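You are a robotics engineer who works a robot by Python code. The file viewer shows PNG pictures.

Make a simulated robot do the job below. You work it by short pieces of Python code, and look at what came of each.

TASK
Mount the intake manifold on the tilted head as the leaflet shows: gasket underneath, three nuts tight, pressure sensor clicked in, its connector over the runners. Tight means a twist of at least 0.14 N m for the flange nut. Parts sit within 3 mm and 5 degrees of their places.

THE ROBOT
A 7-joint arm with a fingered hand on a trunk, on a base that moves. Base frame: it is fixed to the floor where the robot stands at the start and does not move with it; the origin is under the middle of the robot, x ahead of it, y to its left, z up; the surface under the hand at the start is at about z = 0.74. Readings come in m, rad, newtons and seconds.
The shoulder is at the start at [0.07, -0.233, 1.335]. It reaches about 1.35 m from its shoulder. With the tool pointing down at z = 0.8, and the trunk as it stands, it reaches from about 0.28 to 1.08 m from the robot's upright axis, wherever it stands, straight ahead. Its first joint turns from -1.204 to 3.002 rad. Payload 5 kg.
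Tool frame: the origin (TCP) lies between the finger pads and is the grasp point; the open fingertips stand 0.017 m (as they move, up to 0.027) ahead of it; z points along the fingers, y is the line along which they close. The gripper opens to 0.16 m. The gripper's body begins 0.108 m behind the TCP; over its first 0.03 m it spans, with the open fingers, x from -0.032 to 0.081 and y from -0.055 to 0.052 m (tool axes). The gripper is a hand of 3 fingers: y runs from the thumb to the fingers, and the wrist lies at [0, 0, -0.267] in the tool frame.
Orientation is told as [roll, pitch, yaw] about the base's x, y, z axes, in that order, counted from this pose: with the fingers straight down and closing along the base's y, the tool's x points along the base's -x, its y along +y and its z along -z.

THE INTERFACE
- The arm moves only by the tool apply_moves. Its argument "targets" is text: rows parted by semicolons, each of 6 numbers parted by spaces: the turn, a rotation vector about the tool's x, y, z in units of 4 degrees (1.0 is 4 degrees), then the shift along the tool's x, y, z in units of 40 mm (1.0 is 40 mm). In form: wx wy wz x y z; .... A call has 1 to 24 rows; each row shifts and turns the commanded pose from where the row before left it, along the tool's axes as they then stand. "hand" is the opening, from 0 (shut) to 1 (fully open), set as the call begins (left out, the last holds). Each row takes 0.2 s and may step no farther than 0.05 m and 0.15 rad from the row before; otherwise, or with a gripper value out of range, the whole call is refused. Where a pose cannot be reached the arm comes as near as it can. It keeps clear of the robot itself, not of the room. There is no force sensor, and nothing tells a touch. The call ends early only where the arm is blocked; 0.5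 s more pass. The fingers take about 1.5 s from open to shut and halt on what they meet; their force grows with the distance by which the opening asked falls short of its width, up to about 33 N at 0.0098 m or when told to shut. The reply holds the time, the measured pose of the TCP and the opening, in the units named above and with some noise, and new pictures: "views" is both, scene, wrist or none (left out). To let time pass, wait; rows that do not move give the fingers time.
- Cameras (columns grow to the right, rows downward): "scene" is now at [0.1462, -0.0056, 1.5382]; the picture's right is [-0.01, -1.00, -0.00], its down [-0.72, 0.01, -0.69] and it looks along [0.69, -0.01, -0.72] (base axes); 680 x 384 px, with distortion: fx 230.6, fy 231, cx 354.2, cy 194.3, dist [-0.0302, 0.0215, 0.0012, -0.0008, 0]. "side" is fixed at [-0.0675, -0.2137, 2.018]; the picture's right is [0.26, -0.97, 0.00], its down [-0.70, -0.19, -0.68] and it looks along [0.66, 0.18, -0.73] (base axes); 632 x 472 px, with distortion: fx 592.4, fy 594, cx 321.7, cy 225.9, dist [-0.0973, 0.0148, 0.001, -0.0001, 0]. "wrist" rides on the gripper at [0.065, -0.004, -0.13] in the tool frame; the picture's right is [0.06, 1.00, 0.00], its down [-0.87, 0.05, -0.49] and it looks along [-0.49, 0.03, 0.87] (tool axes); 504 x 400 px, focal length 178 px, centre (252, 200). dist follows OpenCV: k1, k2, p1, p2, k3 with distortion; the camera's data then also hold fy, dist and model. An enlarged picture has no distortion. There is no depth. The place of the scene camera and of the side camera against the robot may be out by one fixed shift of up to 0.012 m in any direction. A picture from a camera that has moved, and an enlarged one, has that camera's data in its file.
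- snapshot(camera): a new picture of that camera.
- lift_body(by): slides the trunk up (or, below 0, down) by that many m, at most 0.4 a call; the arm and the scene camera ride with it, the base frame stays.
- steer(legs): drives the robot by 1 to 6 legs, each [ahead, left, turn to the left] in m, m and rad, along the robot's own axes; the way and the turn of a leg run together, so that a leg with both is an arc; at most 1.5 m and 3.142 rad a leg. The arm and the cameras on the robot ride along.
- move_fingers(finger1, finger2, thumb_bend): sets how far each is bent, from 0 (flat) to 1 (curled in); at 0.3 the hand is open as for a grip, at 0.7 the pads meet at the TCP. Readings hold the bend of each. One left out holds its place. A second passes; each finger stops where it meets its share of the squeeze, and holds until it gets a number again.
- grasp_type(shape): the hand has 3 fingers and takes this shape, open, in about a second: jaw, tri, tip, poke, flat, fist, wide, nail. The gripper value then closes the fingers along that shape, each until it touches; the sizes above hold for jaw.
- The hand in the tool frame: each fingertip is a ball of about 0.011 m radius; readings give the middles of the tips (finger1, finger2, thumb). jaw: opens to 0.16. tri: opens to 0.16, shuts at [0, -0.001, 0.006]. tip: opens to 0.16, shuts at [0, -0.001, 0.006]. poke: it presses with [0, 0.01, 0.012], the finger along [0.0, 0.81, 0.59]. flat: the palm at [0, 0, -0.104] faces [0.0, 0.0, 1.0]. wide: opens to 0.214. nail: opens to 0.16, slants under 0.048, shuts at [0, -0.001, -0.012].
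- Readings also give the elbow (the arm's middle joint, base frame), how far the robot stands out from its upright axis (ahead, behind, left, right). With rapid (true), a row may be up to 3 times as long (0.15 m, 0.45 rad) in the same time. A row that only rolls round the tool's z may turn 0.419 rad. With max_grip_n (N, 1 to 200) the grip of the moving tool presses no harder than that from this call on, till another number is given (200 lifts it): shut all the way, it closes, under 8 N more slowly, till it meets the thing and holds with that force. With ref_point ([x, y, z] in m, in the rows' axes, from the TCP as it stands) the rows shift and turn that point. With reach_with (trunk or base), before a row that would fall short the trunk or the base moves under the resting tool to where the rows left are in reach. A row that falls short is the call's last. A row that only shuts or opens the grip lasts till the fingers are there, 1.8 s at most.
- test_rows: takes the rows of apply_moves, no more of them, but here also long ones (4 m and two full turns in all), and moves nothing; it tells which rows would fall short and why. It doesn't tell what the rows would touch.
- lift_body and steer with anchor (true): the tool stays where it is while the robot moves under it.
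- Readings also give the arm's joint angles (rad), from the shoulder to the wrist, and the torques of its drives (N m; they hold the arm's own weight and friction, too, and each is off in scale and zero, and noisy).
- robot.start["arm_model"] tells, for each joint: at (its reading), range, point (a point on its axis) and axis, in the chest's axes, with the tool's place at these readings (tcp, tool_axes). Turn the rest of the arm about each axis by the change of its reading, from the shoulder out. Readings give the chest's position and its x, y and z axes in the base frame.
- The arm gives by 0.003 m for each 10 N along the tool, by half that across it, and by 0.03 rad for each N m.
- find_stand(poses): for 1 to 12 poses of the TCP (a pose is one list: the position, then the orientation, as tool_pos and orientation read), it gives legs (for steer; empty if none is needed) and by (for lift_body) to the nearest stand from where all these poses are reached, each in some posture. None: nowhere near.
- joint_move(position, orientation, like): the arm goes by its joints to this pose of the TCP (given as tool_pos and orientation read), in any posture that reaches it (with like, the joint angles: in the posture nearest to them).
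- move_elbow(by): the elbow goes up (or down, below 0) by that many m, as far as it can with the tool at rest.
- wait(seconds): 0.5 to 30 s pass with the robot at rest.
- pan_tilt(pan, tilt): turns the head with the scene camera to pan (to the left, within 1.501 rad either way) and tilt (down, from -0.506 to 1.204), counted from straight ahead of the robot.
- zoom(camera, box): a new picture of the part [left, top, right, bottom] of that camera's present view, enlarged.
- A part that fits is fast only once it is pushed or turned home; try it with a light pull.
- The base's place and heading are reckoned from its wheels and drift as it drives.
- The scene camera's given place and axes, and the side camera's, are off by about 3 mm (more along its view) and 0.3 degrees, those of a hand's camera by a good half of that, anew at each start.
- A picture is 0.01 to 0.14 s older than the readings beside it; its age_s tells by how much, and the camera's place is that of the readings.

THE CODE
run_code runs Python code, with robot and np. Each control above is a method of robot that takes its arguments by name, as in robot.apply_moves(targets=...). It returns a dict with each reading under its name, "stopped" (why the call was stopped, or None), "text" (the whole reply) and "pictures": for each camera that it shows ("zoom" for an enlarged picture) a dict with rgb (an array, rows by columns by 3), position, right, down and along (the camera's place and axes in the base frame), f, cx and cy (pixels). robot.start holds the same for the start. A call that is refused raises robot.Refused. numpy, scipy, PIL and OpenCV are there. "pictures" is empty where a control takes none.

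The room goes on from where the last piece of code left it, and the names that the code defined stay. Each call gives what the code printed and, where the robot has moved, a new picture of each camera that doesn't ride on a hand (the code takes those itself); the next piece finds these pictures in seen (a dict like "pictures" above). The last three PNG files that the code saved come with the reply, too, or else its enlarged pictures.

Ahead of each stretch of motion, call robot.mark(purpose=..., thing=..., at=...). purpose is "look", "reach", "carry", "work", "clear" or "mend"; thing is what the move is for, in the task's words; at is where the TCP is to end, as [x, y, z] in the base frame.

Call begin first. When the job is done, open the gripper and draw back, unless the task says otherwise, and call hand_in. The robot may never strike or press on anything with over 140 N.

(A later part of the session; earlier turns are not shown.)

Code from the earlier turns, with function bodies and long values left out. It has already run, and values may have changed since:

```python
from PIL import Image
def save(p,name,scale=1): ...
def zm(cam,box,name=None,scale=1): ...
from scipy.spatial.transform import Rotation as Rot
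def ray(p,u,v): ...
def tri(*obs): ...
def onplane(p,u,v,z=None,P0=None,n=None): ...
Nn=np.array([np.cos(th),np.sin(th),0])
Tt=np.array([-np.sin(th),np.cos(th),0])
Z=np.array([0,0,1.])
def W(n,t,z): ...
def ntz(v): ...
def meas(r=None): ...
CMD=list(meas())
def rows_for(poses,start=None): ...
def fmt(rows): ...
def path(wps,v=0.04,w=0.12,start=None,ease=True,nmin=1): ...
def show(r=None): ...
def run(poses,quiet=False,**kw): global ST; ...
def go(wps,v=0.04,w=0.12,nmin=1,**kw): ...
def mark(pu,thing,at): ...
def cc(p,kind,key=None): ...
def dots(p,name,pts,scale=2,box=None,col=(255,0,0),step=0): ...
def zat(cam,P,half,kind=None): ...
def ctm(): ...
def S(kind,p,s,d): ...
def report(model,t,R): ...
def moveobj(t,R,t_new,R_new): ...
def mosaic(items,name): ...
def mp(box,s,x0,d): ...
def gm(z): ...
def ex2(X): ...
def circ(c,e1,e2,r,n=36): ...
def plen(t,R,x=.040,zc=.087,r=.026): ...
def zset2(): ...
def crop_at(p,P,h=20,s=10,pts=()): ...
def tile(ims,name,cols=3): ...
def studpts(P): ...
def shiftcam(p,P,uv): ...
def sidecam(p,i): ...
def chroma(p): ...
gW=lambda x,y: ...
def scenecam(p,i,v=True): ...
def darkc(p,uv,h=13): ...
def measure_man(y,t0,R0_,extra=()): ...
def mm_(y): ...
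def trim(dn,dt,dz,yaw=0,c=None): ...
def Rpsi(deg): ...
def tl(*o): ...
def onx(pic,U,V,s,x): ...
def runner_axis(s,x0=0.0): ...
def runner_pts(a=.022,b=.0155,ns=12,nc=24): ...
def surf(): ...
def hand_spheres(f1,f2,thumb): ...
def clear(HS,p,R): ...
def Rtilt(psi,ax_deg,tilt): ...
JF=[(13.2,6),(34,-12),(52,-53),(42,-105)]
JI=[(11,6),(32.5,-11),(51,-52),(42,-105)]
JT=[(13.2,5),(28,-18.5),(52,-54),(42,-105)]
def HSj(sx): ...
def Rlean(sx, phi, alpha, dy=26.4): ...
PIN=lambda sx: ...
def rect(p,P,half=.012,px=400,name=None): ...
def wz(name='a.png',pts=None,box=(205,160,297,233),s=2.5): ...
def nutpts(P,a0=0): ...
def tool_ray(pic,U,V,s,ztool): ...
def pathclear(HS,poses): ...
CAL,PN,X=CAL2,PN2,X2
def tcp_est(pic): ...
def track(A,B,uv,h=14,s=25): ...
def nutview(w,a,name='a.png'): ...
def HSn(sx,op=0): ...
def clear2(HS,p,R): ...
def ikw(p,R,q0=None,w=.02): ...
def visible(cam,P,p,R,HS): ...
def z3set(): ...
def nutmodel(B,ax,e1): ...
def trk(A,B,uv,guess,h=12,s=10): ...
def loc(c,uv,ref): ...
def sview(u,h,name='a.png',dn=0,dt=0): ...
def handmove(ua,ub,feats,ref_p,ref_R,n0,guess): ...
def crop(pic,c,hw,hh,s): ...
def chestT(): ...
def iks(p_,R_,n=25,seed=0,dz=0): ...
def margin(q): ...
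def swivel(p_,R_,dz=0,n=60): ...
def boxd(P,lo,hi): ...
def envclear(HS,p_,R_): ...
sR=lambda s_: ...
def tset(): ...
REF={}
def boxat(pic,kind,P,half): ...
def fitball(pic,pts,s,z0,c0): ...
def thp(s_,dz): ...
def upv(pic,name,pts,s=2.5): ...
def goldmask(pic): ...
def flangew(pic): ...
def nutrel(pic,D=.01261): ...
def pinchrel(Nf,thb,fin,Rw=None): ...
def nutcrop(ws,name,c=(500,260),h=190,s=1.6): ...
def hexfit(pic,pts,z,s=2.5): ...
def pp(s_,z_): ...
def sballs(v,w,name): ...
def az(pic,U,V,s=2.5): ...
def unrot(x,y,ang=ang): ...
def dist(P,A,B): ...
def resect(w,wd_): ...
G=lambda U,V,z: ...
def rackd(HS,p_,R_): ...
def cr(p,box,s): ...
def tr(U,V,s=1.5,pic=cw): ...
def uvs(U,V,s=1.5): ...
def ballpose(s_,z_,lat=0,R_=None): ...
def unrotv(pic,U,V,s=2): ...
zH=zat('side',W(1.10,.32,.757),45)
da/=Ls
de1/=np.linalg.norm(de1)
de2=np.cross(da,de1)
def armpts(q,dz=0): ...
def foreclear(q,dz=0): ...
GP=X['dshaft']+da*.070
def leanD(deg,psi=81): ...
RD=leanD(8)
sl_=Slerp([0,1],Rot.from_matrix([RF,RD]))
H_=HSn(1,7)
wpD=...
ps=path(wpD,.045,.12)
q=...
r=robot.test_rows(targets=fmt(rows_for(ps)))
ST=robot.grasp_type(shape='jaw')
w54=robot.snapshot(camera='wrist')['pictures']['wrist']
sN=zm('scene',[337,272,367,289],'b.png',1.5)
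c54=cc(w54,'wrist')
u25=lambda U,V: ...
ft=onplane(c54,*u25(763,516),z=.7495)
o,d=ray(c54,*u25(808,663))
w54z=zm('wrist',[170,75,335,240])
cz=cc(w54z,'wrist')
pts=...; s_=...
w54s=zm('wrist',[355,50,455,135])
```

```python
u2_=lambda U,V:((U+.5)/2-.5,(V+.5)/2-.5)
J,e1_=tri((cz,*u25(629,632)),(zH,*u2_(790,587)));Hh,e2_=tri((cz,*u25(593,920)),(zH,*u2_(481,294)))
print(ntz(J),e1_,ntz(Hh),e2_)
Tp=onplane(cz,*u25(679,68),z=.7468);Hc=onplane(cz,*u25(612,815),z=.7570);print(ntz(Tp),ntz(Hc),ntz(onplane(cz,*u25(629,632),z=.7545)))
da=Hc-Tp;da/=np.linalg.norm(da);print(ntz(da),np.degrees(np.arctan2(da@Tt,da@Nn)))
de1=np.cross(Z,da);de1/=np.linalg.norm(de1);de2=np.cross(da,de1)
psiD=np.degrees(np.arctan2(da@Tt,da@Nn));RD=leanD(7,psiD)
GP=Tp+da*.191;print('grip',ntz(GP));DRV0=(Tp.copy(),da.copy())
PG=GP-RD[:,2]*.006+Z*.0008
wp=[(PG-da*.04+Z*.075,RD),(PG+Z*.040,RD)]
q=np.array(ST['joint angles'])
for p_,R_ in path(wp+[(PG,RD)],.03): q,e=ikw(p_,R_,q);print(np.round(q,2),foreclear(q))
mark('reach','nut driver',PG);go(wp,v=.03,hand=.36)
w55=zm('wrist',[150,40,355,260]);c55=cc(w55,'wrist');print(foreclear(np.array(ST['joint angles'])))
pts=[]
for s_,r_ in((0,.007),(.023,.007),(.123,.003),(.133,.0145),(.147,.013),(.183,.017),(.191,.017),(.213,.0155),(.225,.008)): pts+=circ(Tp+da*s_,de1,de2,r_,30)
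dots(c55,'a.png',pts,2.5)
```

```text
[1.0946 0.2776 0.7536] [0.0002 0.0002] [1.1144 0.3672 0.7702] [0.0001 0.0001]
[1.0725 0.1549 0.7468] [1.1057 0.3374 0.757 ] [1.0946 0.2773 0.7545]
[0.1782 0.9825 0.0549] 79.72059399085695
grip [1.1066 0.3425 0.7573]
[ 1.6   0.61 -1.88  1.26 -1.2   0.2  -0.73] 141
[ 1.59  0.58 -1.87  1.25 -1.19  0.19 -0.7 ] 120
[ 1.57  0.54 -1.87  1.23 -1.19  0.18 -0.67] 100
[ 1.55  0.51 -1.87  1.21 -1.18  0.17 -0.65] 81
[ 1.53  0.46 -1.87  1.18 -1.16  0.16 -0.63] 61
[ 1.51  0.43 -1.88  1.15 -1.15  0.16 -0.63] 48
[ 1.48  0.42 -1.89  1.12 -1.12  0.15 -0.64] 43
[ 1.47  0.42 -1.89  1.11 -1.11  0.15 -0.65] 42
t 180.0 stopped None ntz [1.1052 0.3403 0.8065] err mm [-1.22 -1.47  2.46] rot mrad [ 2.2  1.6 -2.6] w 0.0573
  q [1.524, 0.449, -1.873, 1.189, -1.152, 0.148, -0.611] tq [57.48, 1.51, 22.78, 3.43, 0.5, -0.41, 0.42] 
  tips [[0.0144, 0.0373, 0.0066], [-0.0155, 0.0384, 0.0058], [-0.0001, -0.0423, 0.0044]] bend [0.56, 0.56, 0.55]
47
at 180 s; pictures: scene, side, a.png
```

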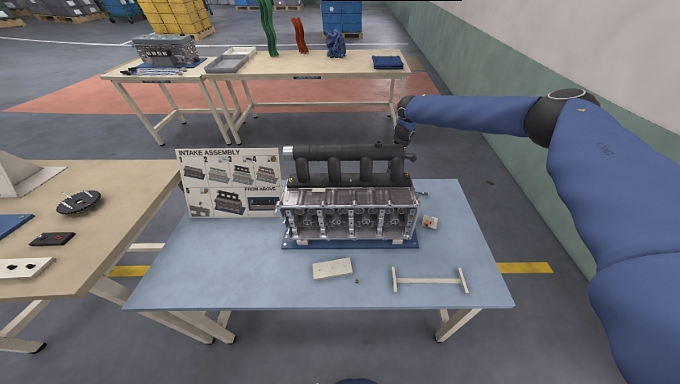

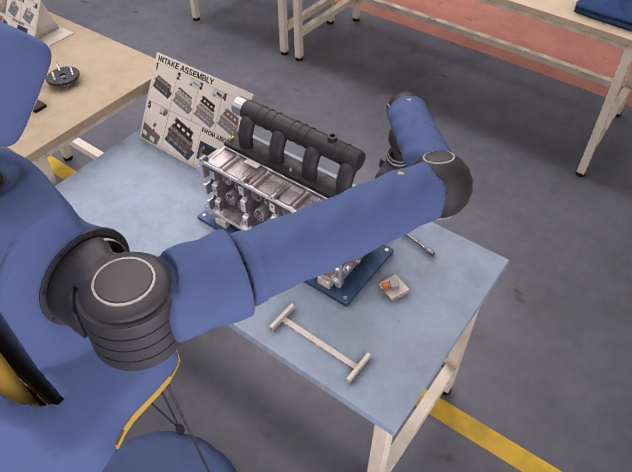

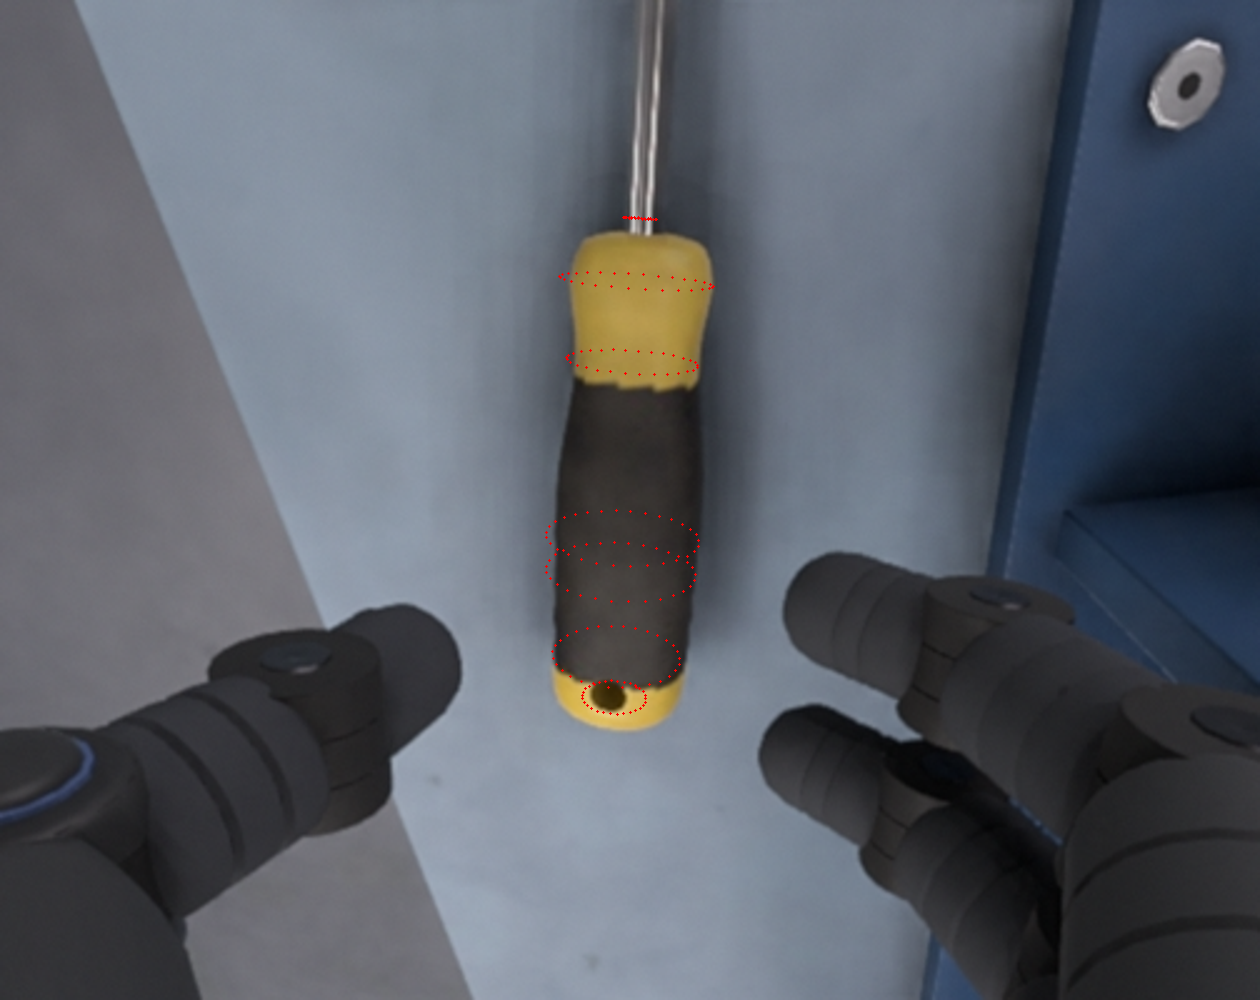

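```python
PG=PG-Z*.0040+da*.002-Nn*.0003
go([(PG,RD)],v=.02)
print(foreclear(np.array(ST['joint angles'])))
run([(PG,RD)],hand=0,max_grip_n=3)
w56=zm('wrist',[150,40,355,260]);save(w56,'a.png',2.5)
```

```text
t 181.2 stopped None ntz [1.1068 0.3444 0.7614] err mm [0.28 0.67 1.25] rot mrad [ 2.2  1.6 -2.6] w 0.0576
  q [1.484, 0.422, -1.906, 1.14, -1.098, 0.15, -0.621] tq [57.45, 2.29, 21.3, 3.21, 0.57, -0.61, 0.43] 
  tips [[0.0152, 0.0389, 0.0065], [-0.0151, 0.0383, 0.0064], [-0.0002, -0.0413, 0.0044]] bend [0.56, 0.56, 0.55]
38
t 182.9 stopped None ntz [1.1066 0.3446 0.7614] err mm [0.11 0.83 1.25] rot mrad [ 2.2  1.6 -2.6] w 0.0286
  q [1.484, 0.422, -1.906, 1.14, -1.098, 0.15, -0.621] tq [58.79, 1.36, 21.62, 2.98, 0.58, -0.64, 0.36] 
  tips [[0.0151, 0.0255, 0.0066], [-0.0151, 0.0244, 0.0059], [-0.0003, -0.0269, 0.005]] bend [0.62, 0.63, 0.63]
at 183 s; pictures: scene, side, a.png
```

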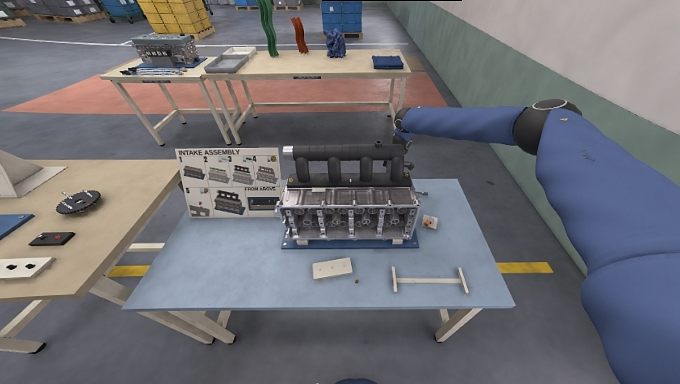

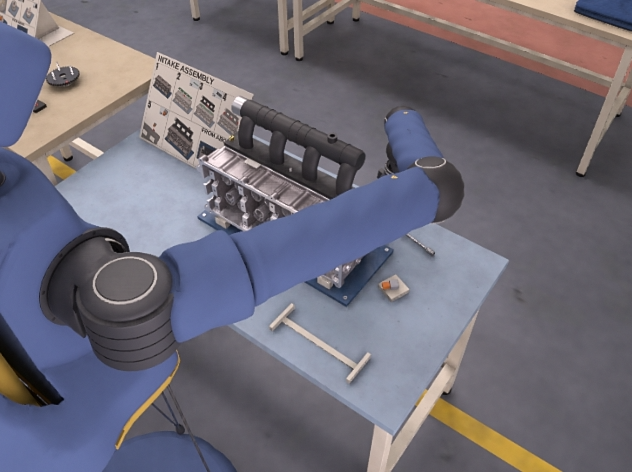

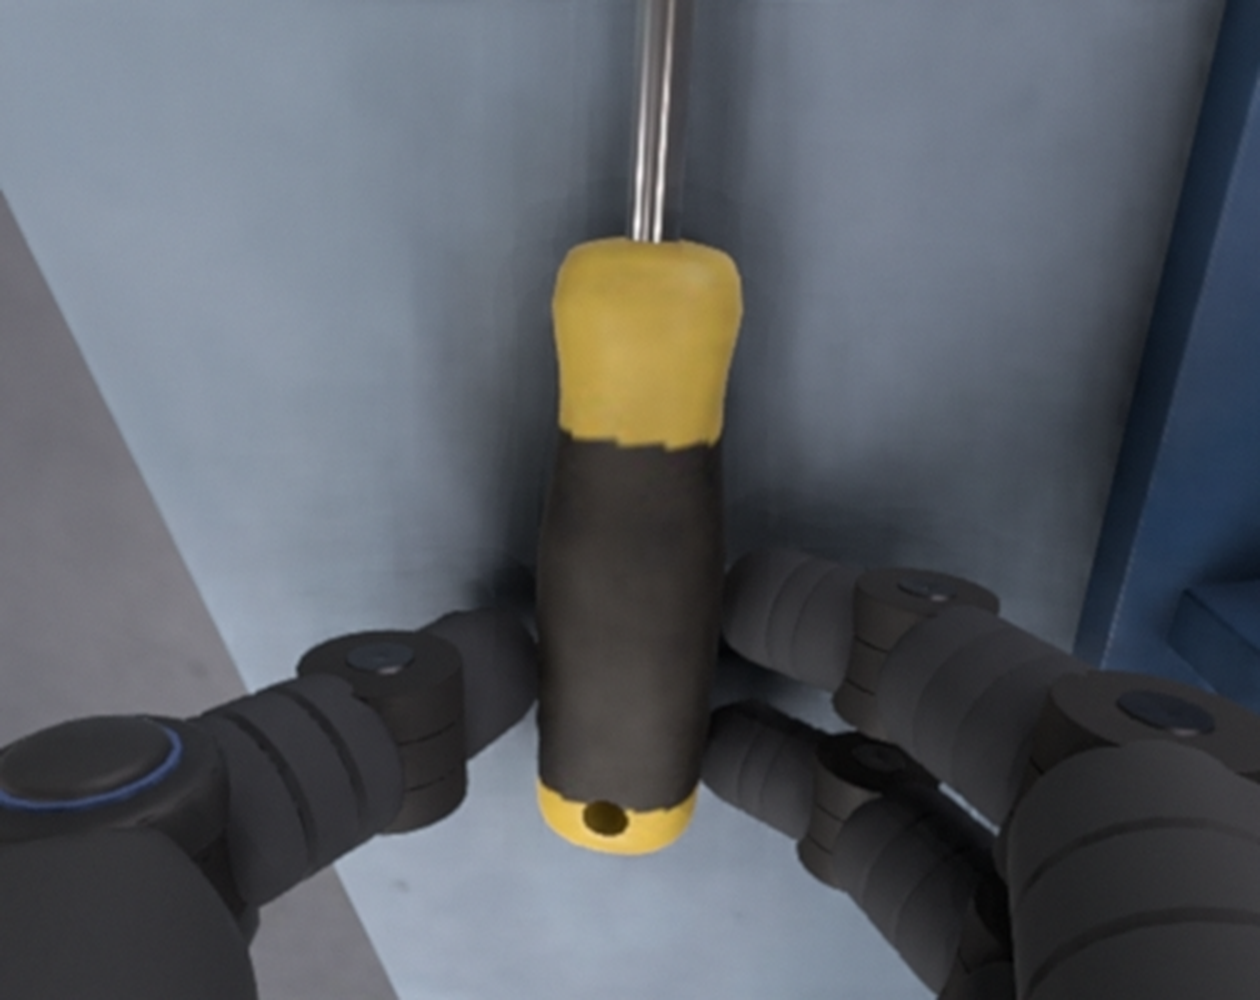

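```python
hD=da-Z*da[2];hD/=np.linalg.norm(hD)
G0=PG+RD[:,2]*.006;PV=np.r_[Tp[:2],.7395]+hD*.0004
def arc(deg,lean):
    R_=leanD(lean,psiD);g=PV+Rot.from_rotvec(-de1*np.radians(deg)).as_matrix()@(G0-PV);return (g-R_[:,2]*.006,R_)
print(ntz(arc(25,7)[0]),ntz(arc(87,0)[0]))
mark('carry','nut driver',arc(87,0)[0])
go([arc(a,7) for a in(8,16,25)],v=.016)
w57=robot.snapshot(camera='wrist')['pictures']['wrist'];save(w57,'a.png',2.5);s57=zat('scene',Tp,20);save(s57,'b.png',1.5)
```

```text
[1.1022 0.3199 0.84  ] [1.0715 0.1508 0.9383]
t 184.8 stopped None ntz [1.1025 0.3215 0.8417] err mm [0.31 1.53 1.68] rot mrad [ 4.1  1.3 -2.6] w 0.028
  q [1.569, 0.49, -1.871, 1.236, -1.18, 0.166, -0.606] tq [57.78, 0.81, 23.1, 2.99, 0.53, -0.39, 0.25] 
  tips [[0.0154, 0.0243, 0.0073], [-0.0151, 0.0237, 0.0054], [-0.0003, -0.0263, 0.0052]] bend [0.63, 0.63, 0.63]
at 185 s; pictures: scene, side, a.png, b.png
```

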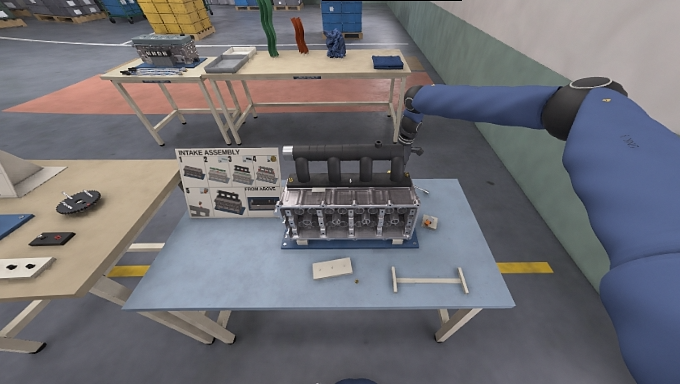

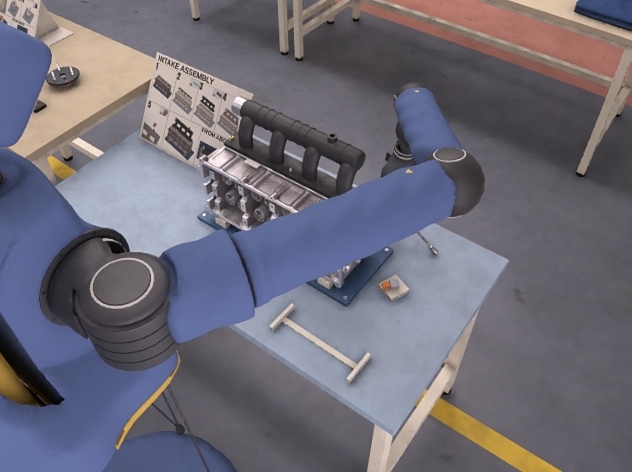

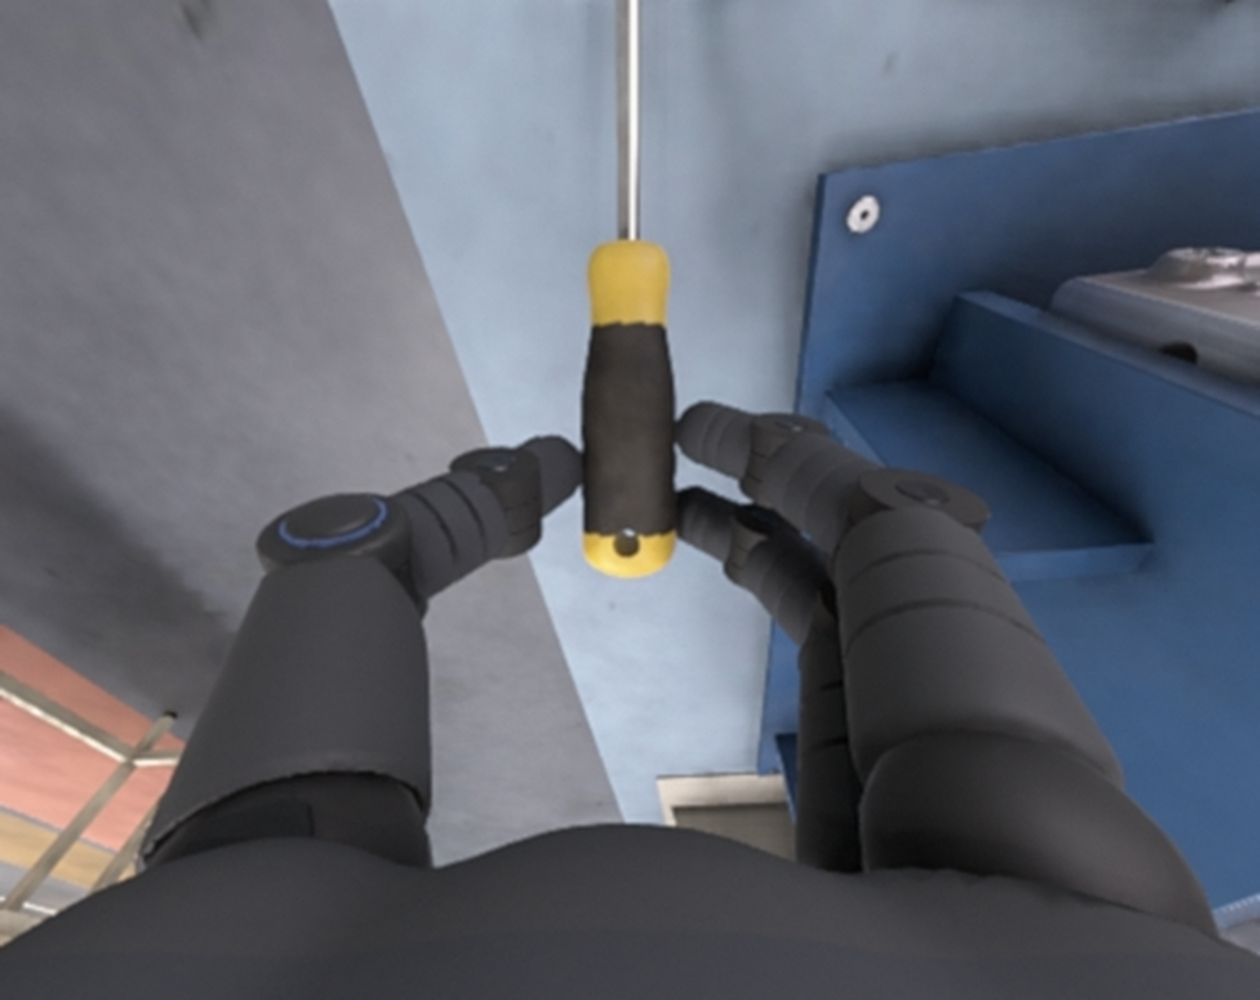

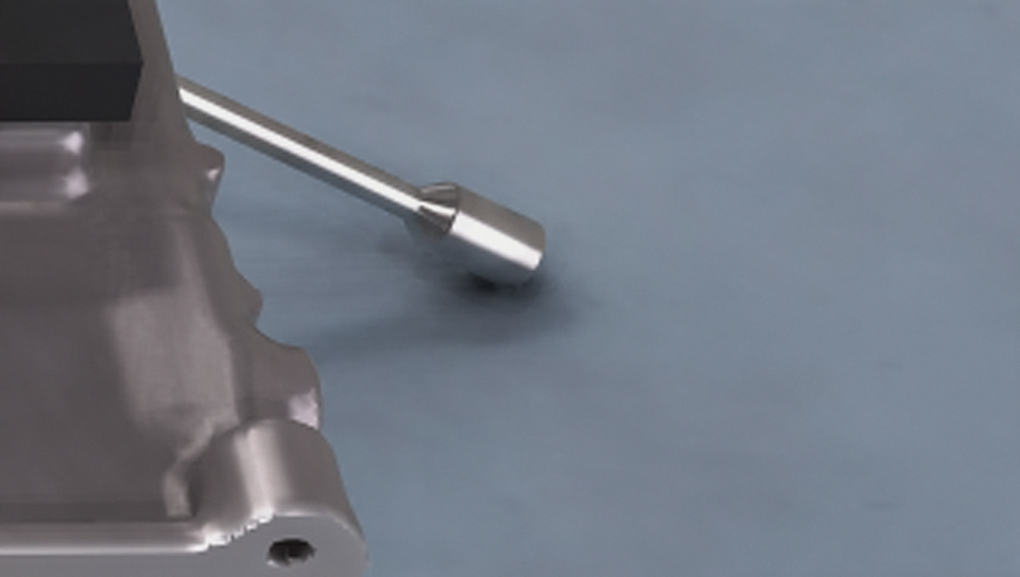

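```python
go([arc(a,l) for a,l in((34,6),(43,5),(52,4),(60,3))],v=.018)
w58=robot.snapshot(camera='wrist')['pictures']['wrist'];save(w58,'a.png',2.5);s58=zat('scene',Tp+Z*.07,45);save(s58,'b.png',1.5)
```

```text
t 186.8 stopped None ntz [1.0856 0.2366 0.9219] err mm [-1.58 -0.49  2.56] rot mrad [ 3.5  4.4 -2.6] w 0.0262
  q [1.724, 0.574, -1.967, 1.323, -1.251, 0.23, -0.618] tq [55.07, -0.89, 21.93, -0.37, 0.34, -0.55, 0.4] 
  tips [[0.0147, 0.0231, 0.0066], [-0.0143, 0.0248, 0.0067], [0.0003, -0.0248, 0.0033]] bend [0.64, 0.63, 0.63]
at 187 s; pictures: scene, side, a.png, b.png
```

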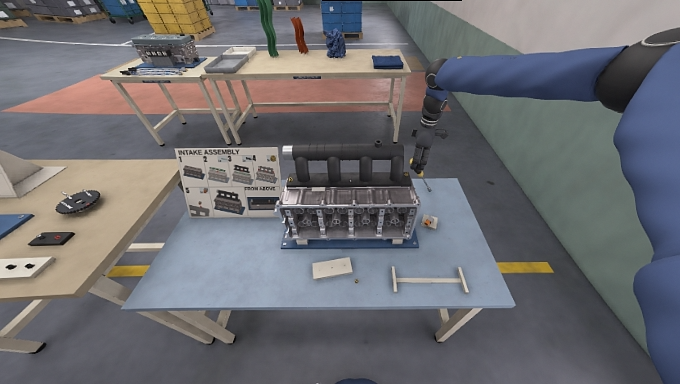

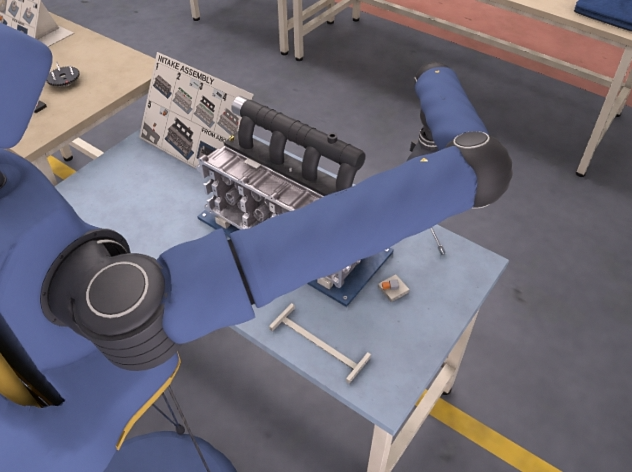

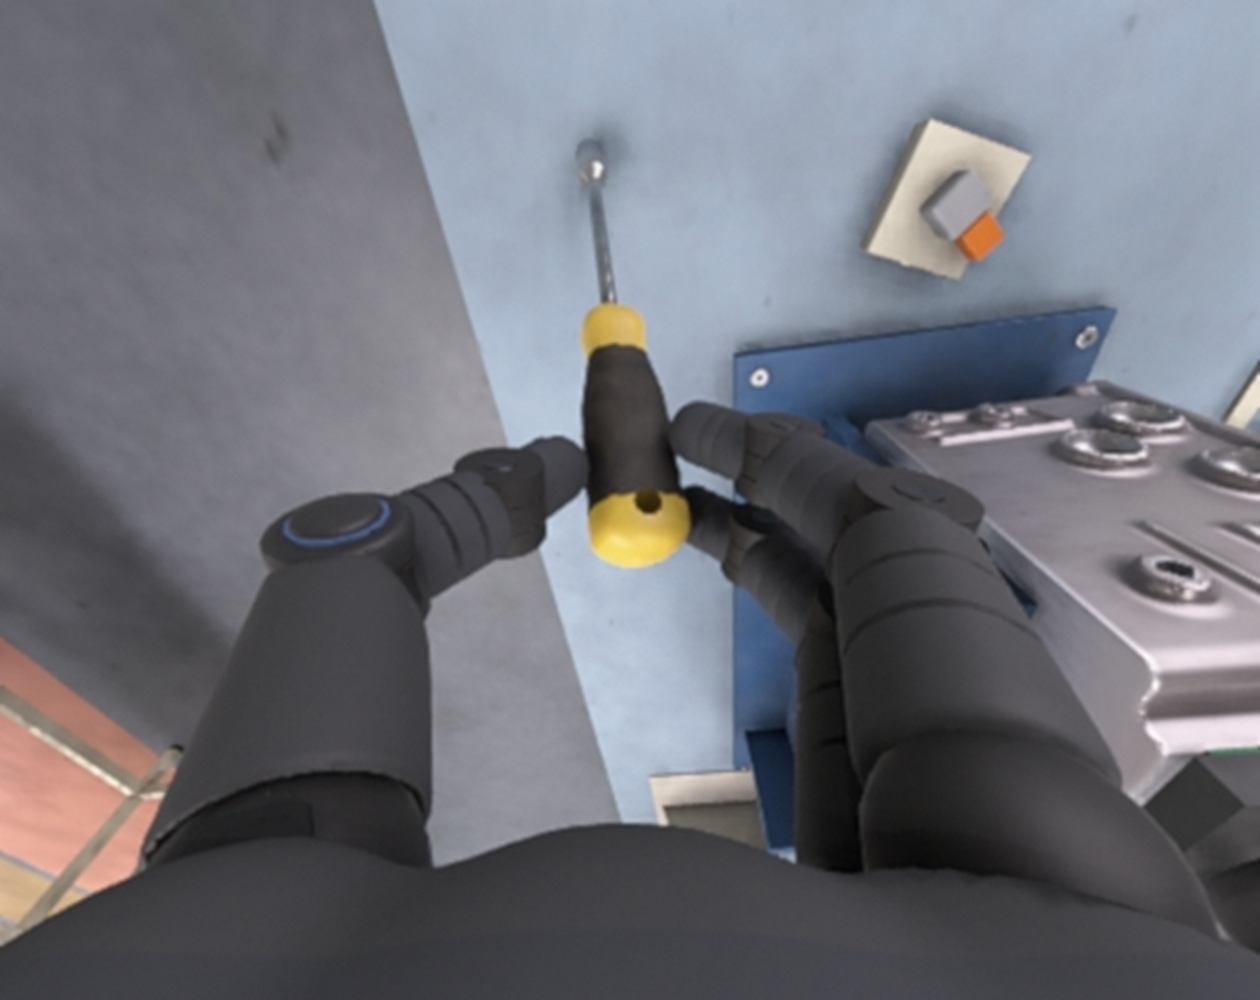

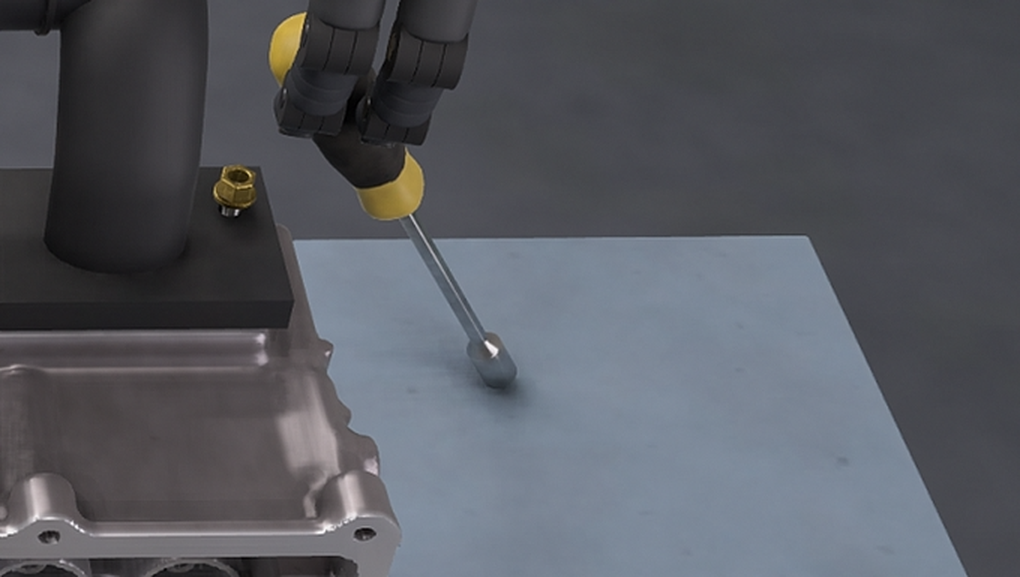

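```python
w58z=cc(zm('wrist',[205,40,289,107]),'wrist');Tg=W(1.105,.14,.75)
s58z=zat('scene',Tg,15);d58z=zat('side',Tg,25)
save(w58z,'a.png',2);save(s58z,'b.png',1.5);save(d58z,'c.png',1.5)
```

```text
at 187 s; pictures: a.png, b.png, c.png
```

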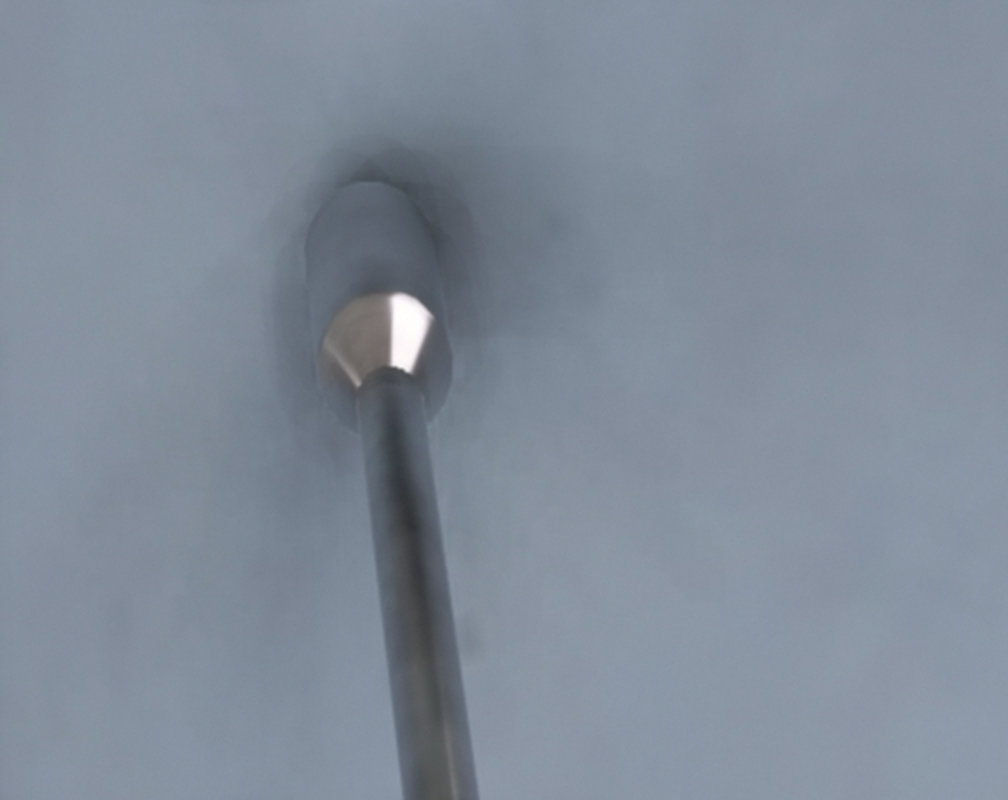

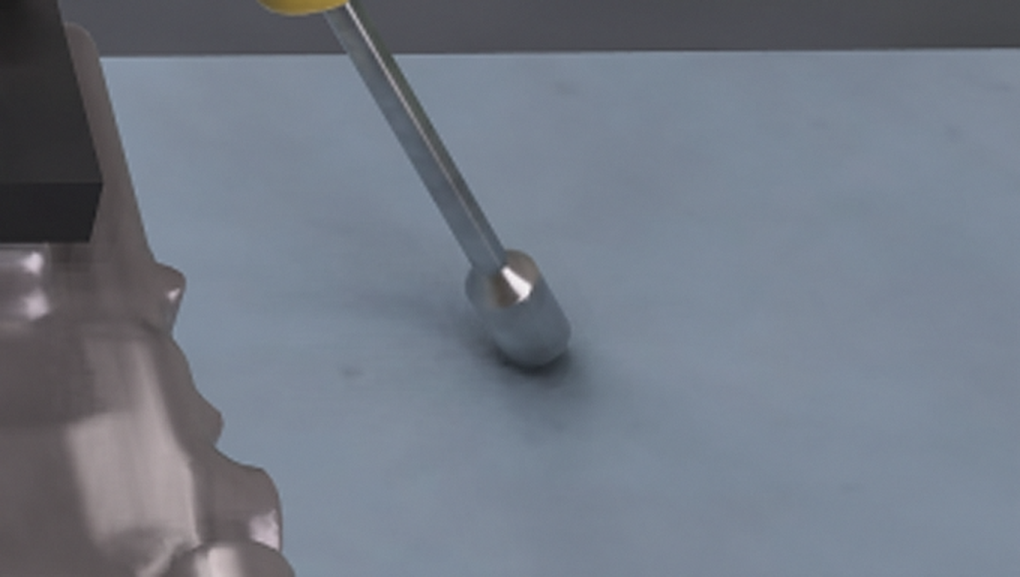

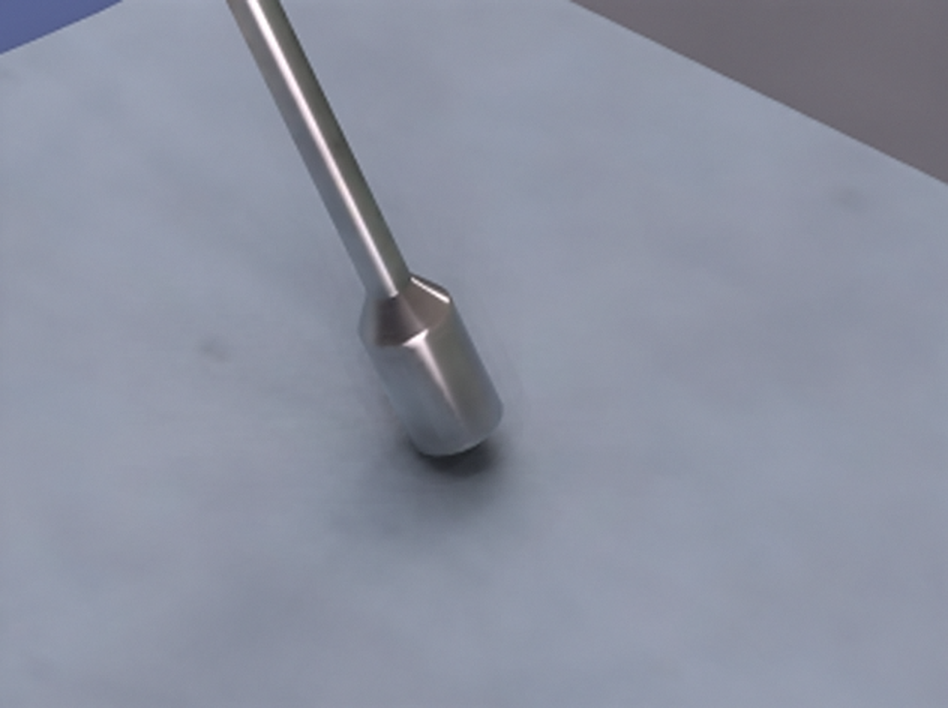

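```python
A_,eA=tri((w58z,*u2_(384,362)),(s58z,*uvs(503,283)),(d58z,*uvs(406,310)))
B_,eB=tri((w58z,*u2_(372,248)),(s58z,*uvs(535,335)),(d58z,*uvs(455,425)))
print(ntz(A_),eA,ntz(B_),eB,np.linalg.norm(A_-B_),'OD',136/2/w58z['f']*((A_-w58z['position'])@w58z['along']))
pm,Rm_=meas();g=pm+Rm_@np.array([0,0,.006]);v=g-B_;print(np.linalg.norm(v),ntz(v/np.linalg.norm(v)),Rm_.T@(B_-pm))
```

```text
[1.0947 0.1472 0.7632] [0.0005 0.0011 0.001 ] [1.0954 0.136  0.7456] [0.0007 0.0003 0.0008] 0.02091771566250297 OD 0.01476478337550493
0.1981800609906147 [-0.0494  0.5092  0.8592] [ 0.1067 -0.0287  0.1705]
at 187 s; pictures: none, as the robot has not moved
```

```python
Tq=np.r_[B_[:2],.7405];hq=v-Z*v[2];hq/=np.linalg.norm(hq)
def arc2(el,Rr,lean):
    a=np.radians(el);R_=leanD(lean,psiD);piv=Tq+hq*.0062
    g=piv+(hq*np.cos(a)+Z*np.sin(a))*Rr+(-hq*np.sin(a)+Z*np.cos(a))*.0072;return(g-R_[:,2]*.006-Z*.0015,R_)
print(ntz(arc2(59.2,.198,3)[0]),ntz(CMD[0]))
wp=[arc2(66,.198,2),arc2(73,.1965,1),arc2(81,.192,0),arc2(90,.186,0)]
go(wp,v=.012,max_grip_n=1.5)
w59=robot.snapshot(camera='wrist')['pictures']['wrist'];save(w59,'a.png',2.5);s59=zat('scene',Tq+Z*.11,50);save(s59,'b.png',1.5)
```

```text
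[1.0855 0.2366 0.9188] [1.0872 0.2371 0.9193]
t 189.2 stopped None ntz [1.0932 0.1347 0.9324] err mm [-2.26 -0.34  1.4 ] rot mrad [ 1.8 -1.3 -3.9] w 0.0261
  q [1.752, 0.632, -2.026, 1.253, -1.279, 0.243, -0.756] tq [53.98, -2.94, 20.92, -0.4, 0.06, -0.75, 0.5] 
  tips [[0.0147, 0.0231, 0.0066], [-0.0143, 0.0248, 0.0067], [0.0003, -0.0243, 0.0047]] bend [0.64, 0.63, 0.63]
at 189 s; pictures: scene, side, a.png, b.png
```

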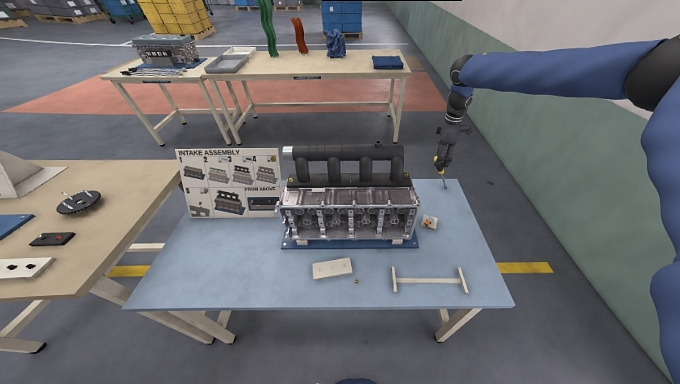

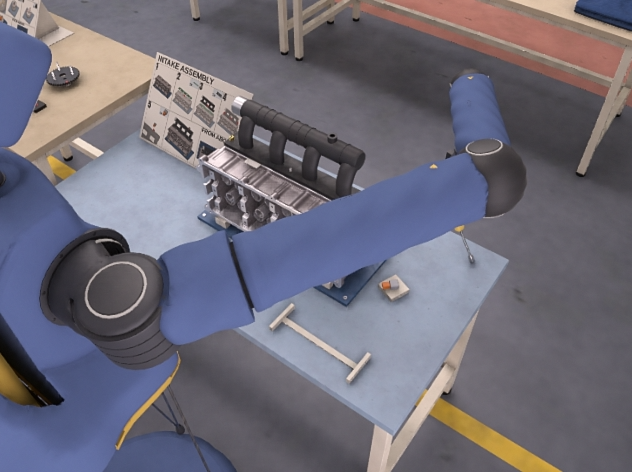

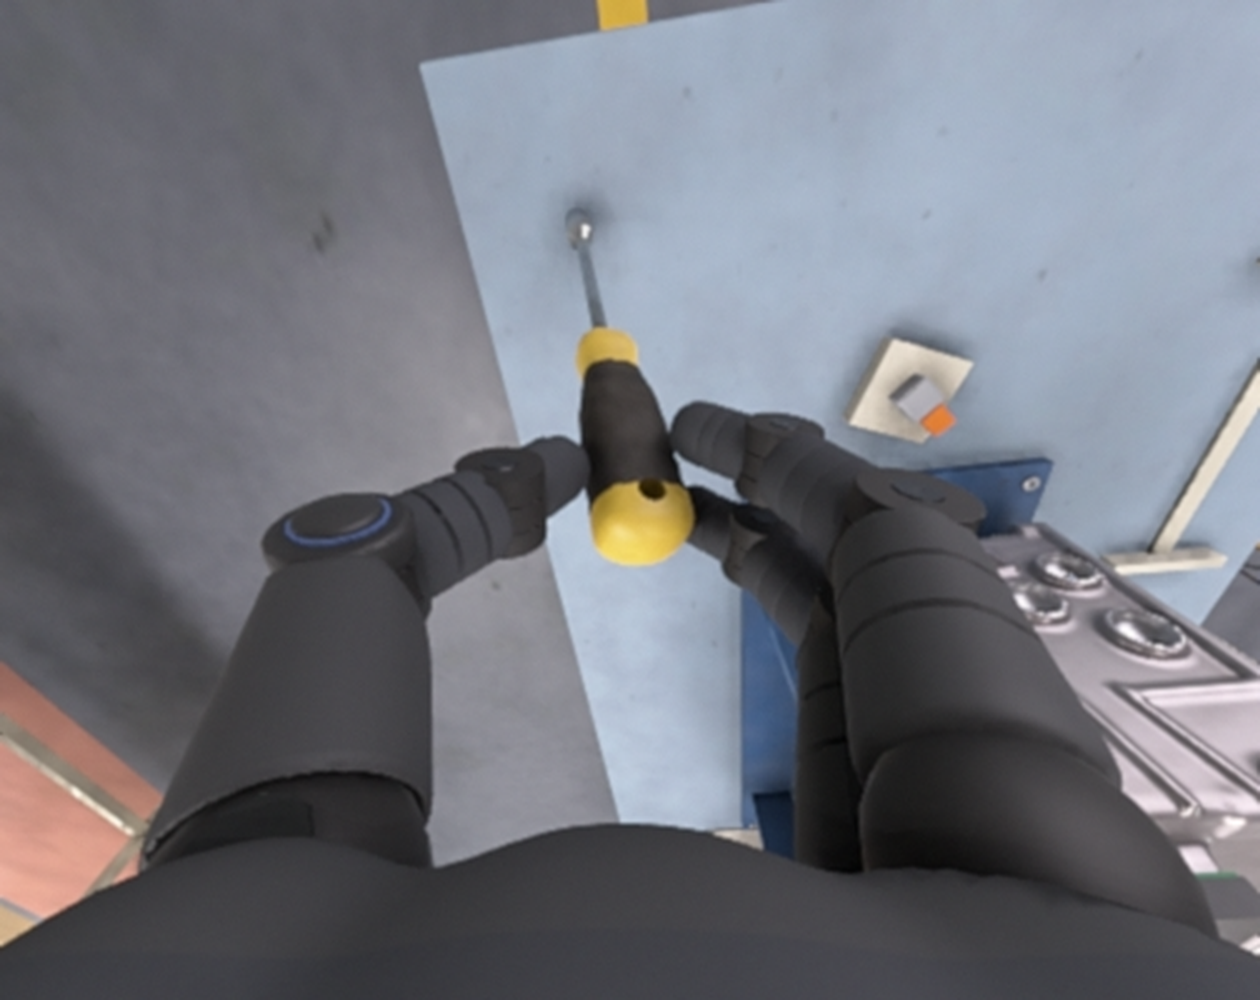

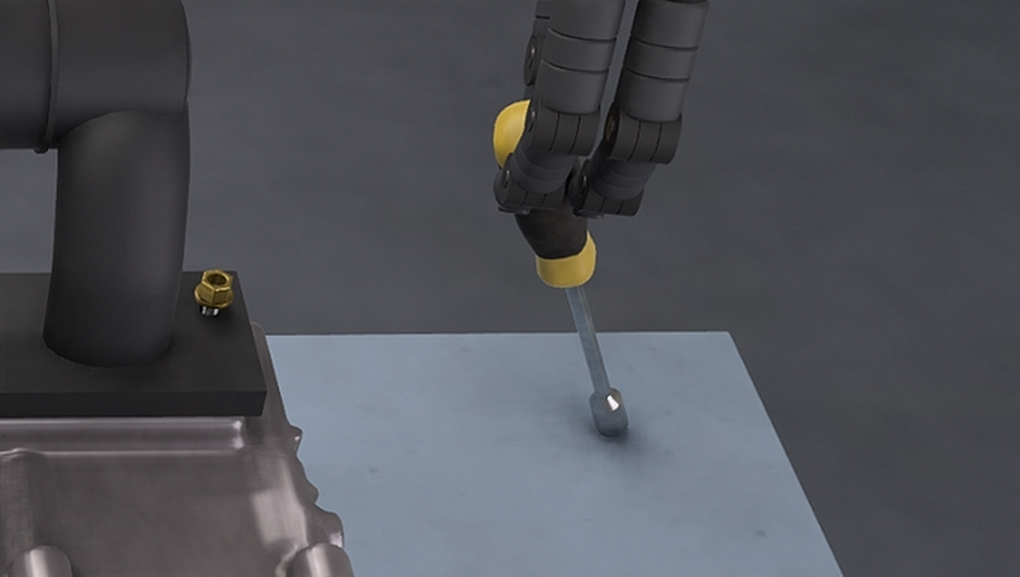

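```python
w59z=cc(zm('wrist',[190,58,274,125]),'wrist');Tg=W(1.11,.055,.75)
s59z=zat('scene',Tg,15);d59z=zat('side',Tg,25)
tile([Image.fromarray(p['rgb']).resize((int(p['rgb'].shape[1]*1.5),int(p['rgb'].shape[0]*1.5)),Image.LANCZOS).crop((0,0,1020,708)) for p in(w59z,s59z,d59z)],'a.png',2)
```

```text
at 189 s; pictures: none, as the robot has not moved
```

View a.png

```text
The path a.png is not an absolute path, it should start with `/`. Maybe you meant /a.png?
```

```python
save(w59z,'a.png',2);save(s59z,'b.png',1.5);save(d59z,'c.png',1.5)
```

```text
at 189 s; pictures: a.png, b.png, c.png
```

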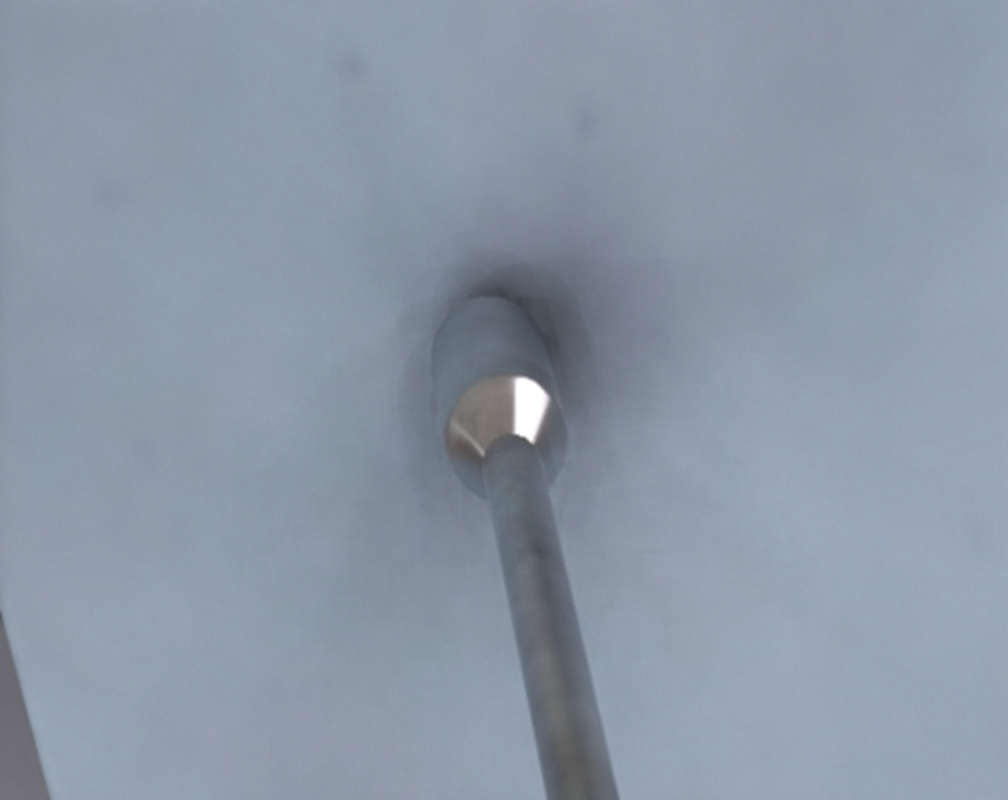

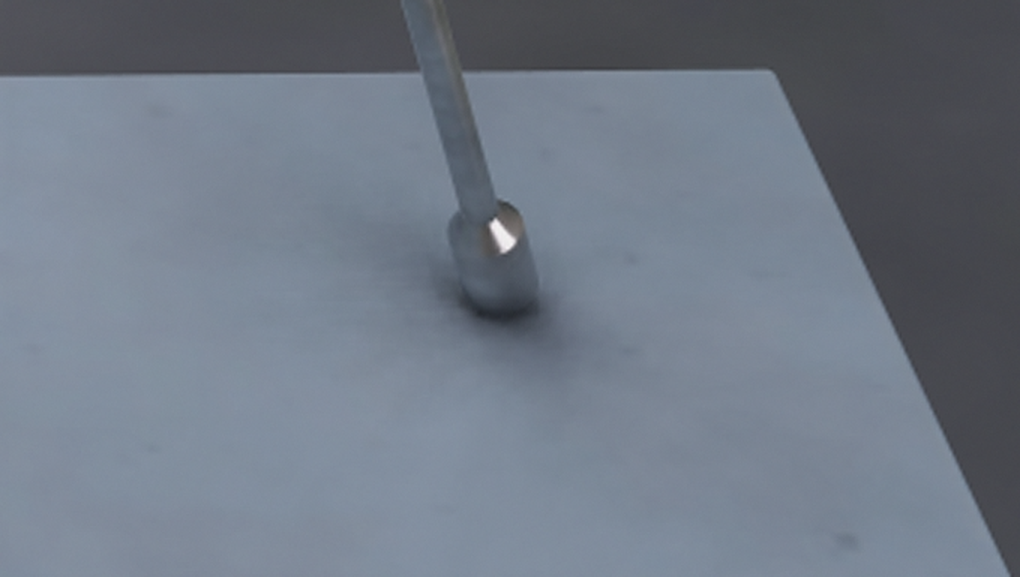

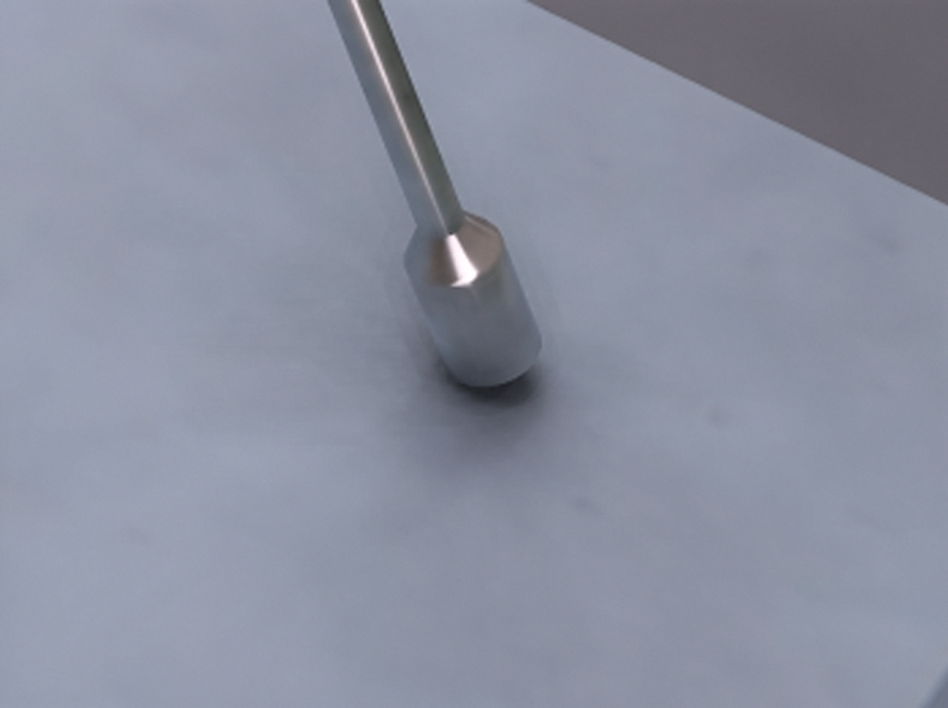

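```python
A_,eA=tri((w59z,*u2_(506,439)),(s59z,*uvs(486,230)),(d59z,*uvs(453,250)))
B_,eB=tri((w59z,*u2_(491,357)),(s59z,*uvs(503,286)),(d59z,*uvs(493,352)))
print(ntz(A_),eA,ntz(B_),eB,np.linalg.norm(A_-B_))
pm,Rm_=meas();g=pm+Rm_@np.array([0,0,.006]);v=g-B_;print(np.linalg.norm(v),ntz(v/np.linalg.norm(v)),Rm_.T@(B_-pm))
def drvpts(tip,ax,prof=((0,.0072),(.021,.0072),(.125,.003),(.135,.014),(.148,.0125),(.170,.0155),(.190,.016),(.213,.015),(.226,.007))):
    e1=np.cross(ax,[.3,1,.1]);e1/=np.linalg.norm(e1);e2=np.cross(ax,e1);return sum([circ(tip+ax*s,e1,e2,r,28) for s,r in prof],[])
w59b=cc(zm('wrist',[180,70,332,240]),'wrist');dots(w59b,'a.png',drvpts(B_,v/np.linalg.norm(v)),2.5)
s59b=zat('scene',g-Z*.02,24);dots(s59b,'b.png',drvpts(B_,v/np.linalg.norm(v)),1.5)
```

```text
[1.1132 0.0631 0.7646] [0.0003 0.0004 0.0003] [1.1153 0.0537 0.7459] [0.0002 0.0001 0.0001] 0.021007552178858205
0.19906510968368255 [-0.111   0.4068  0.9067] [ 0.076  -0.0363  0.1864]
at 189 s; pictures: a.png, b.png
```

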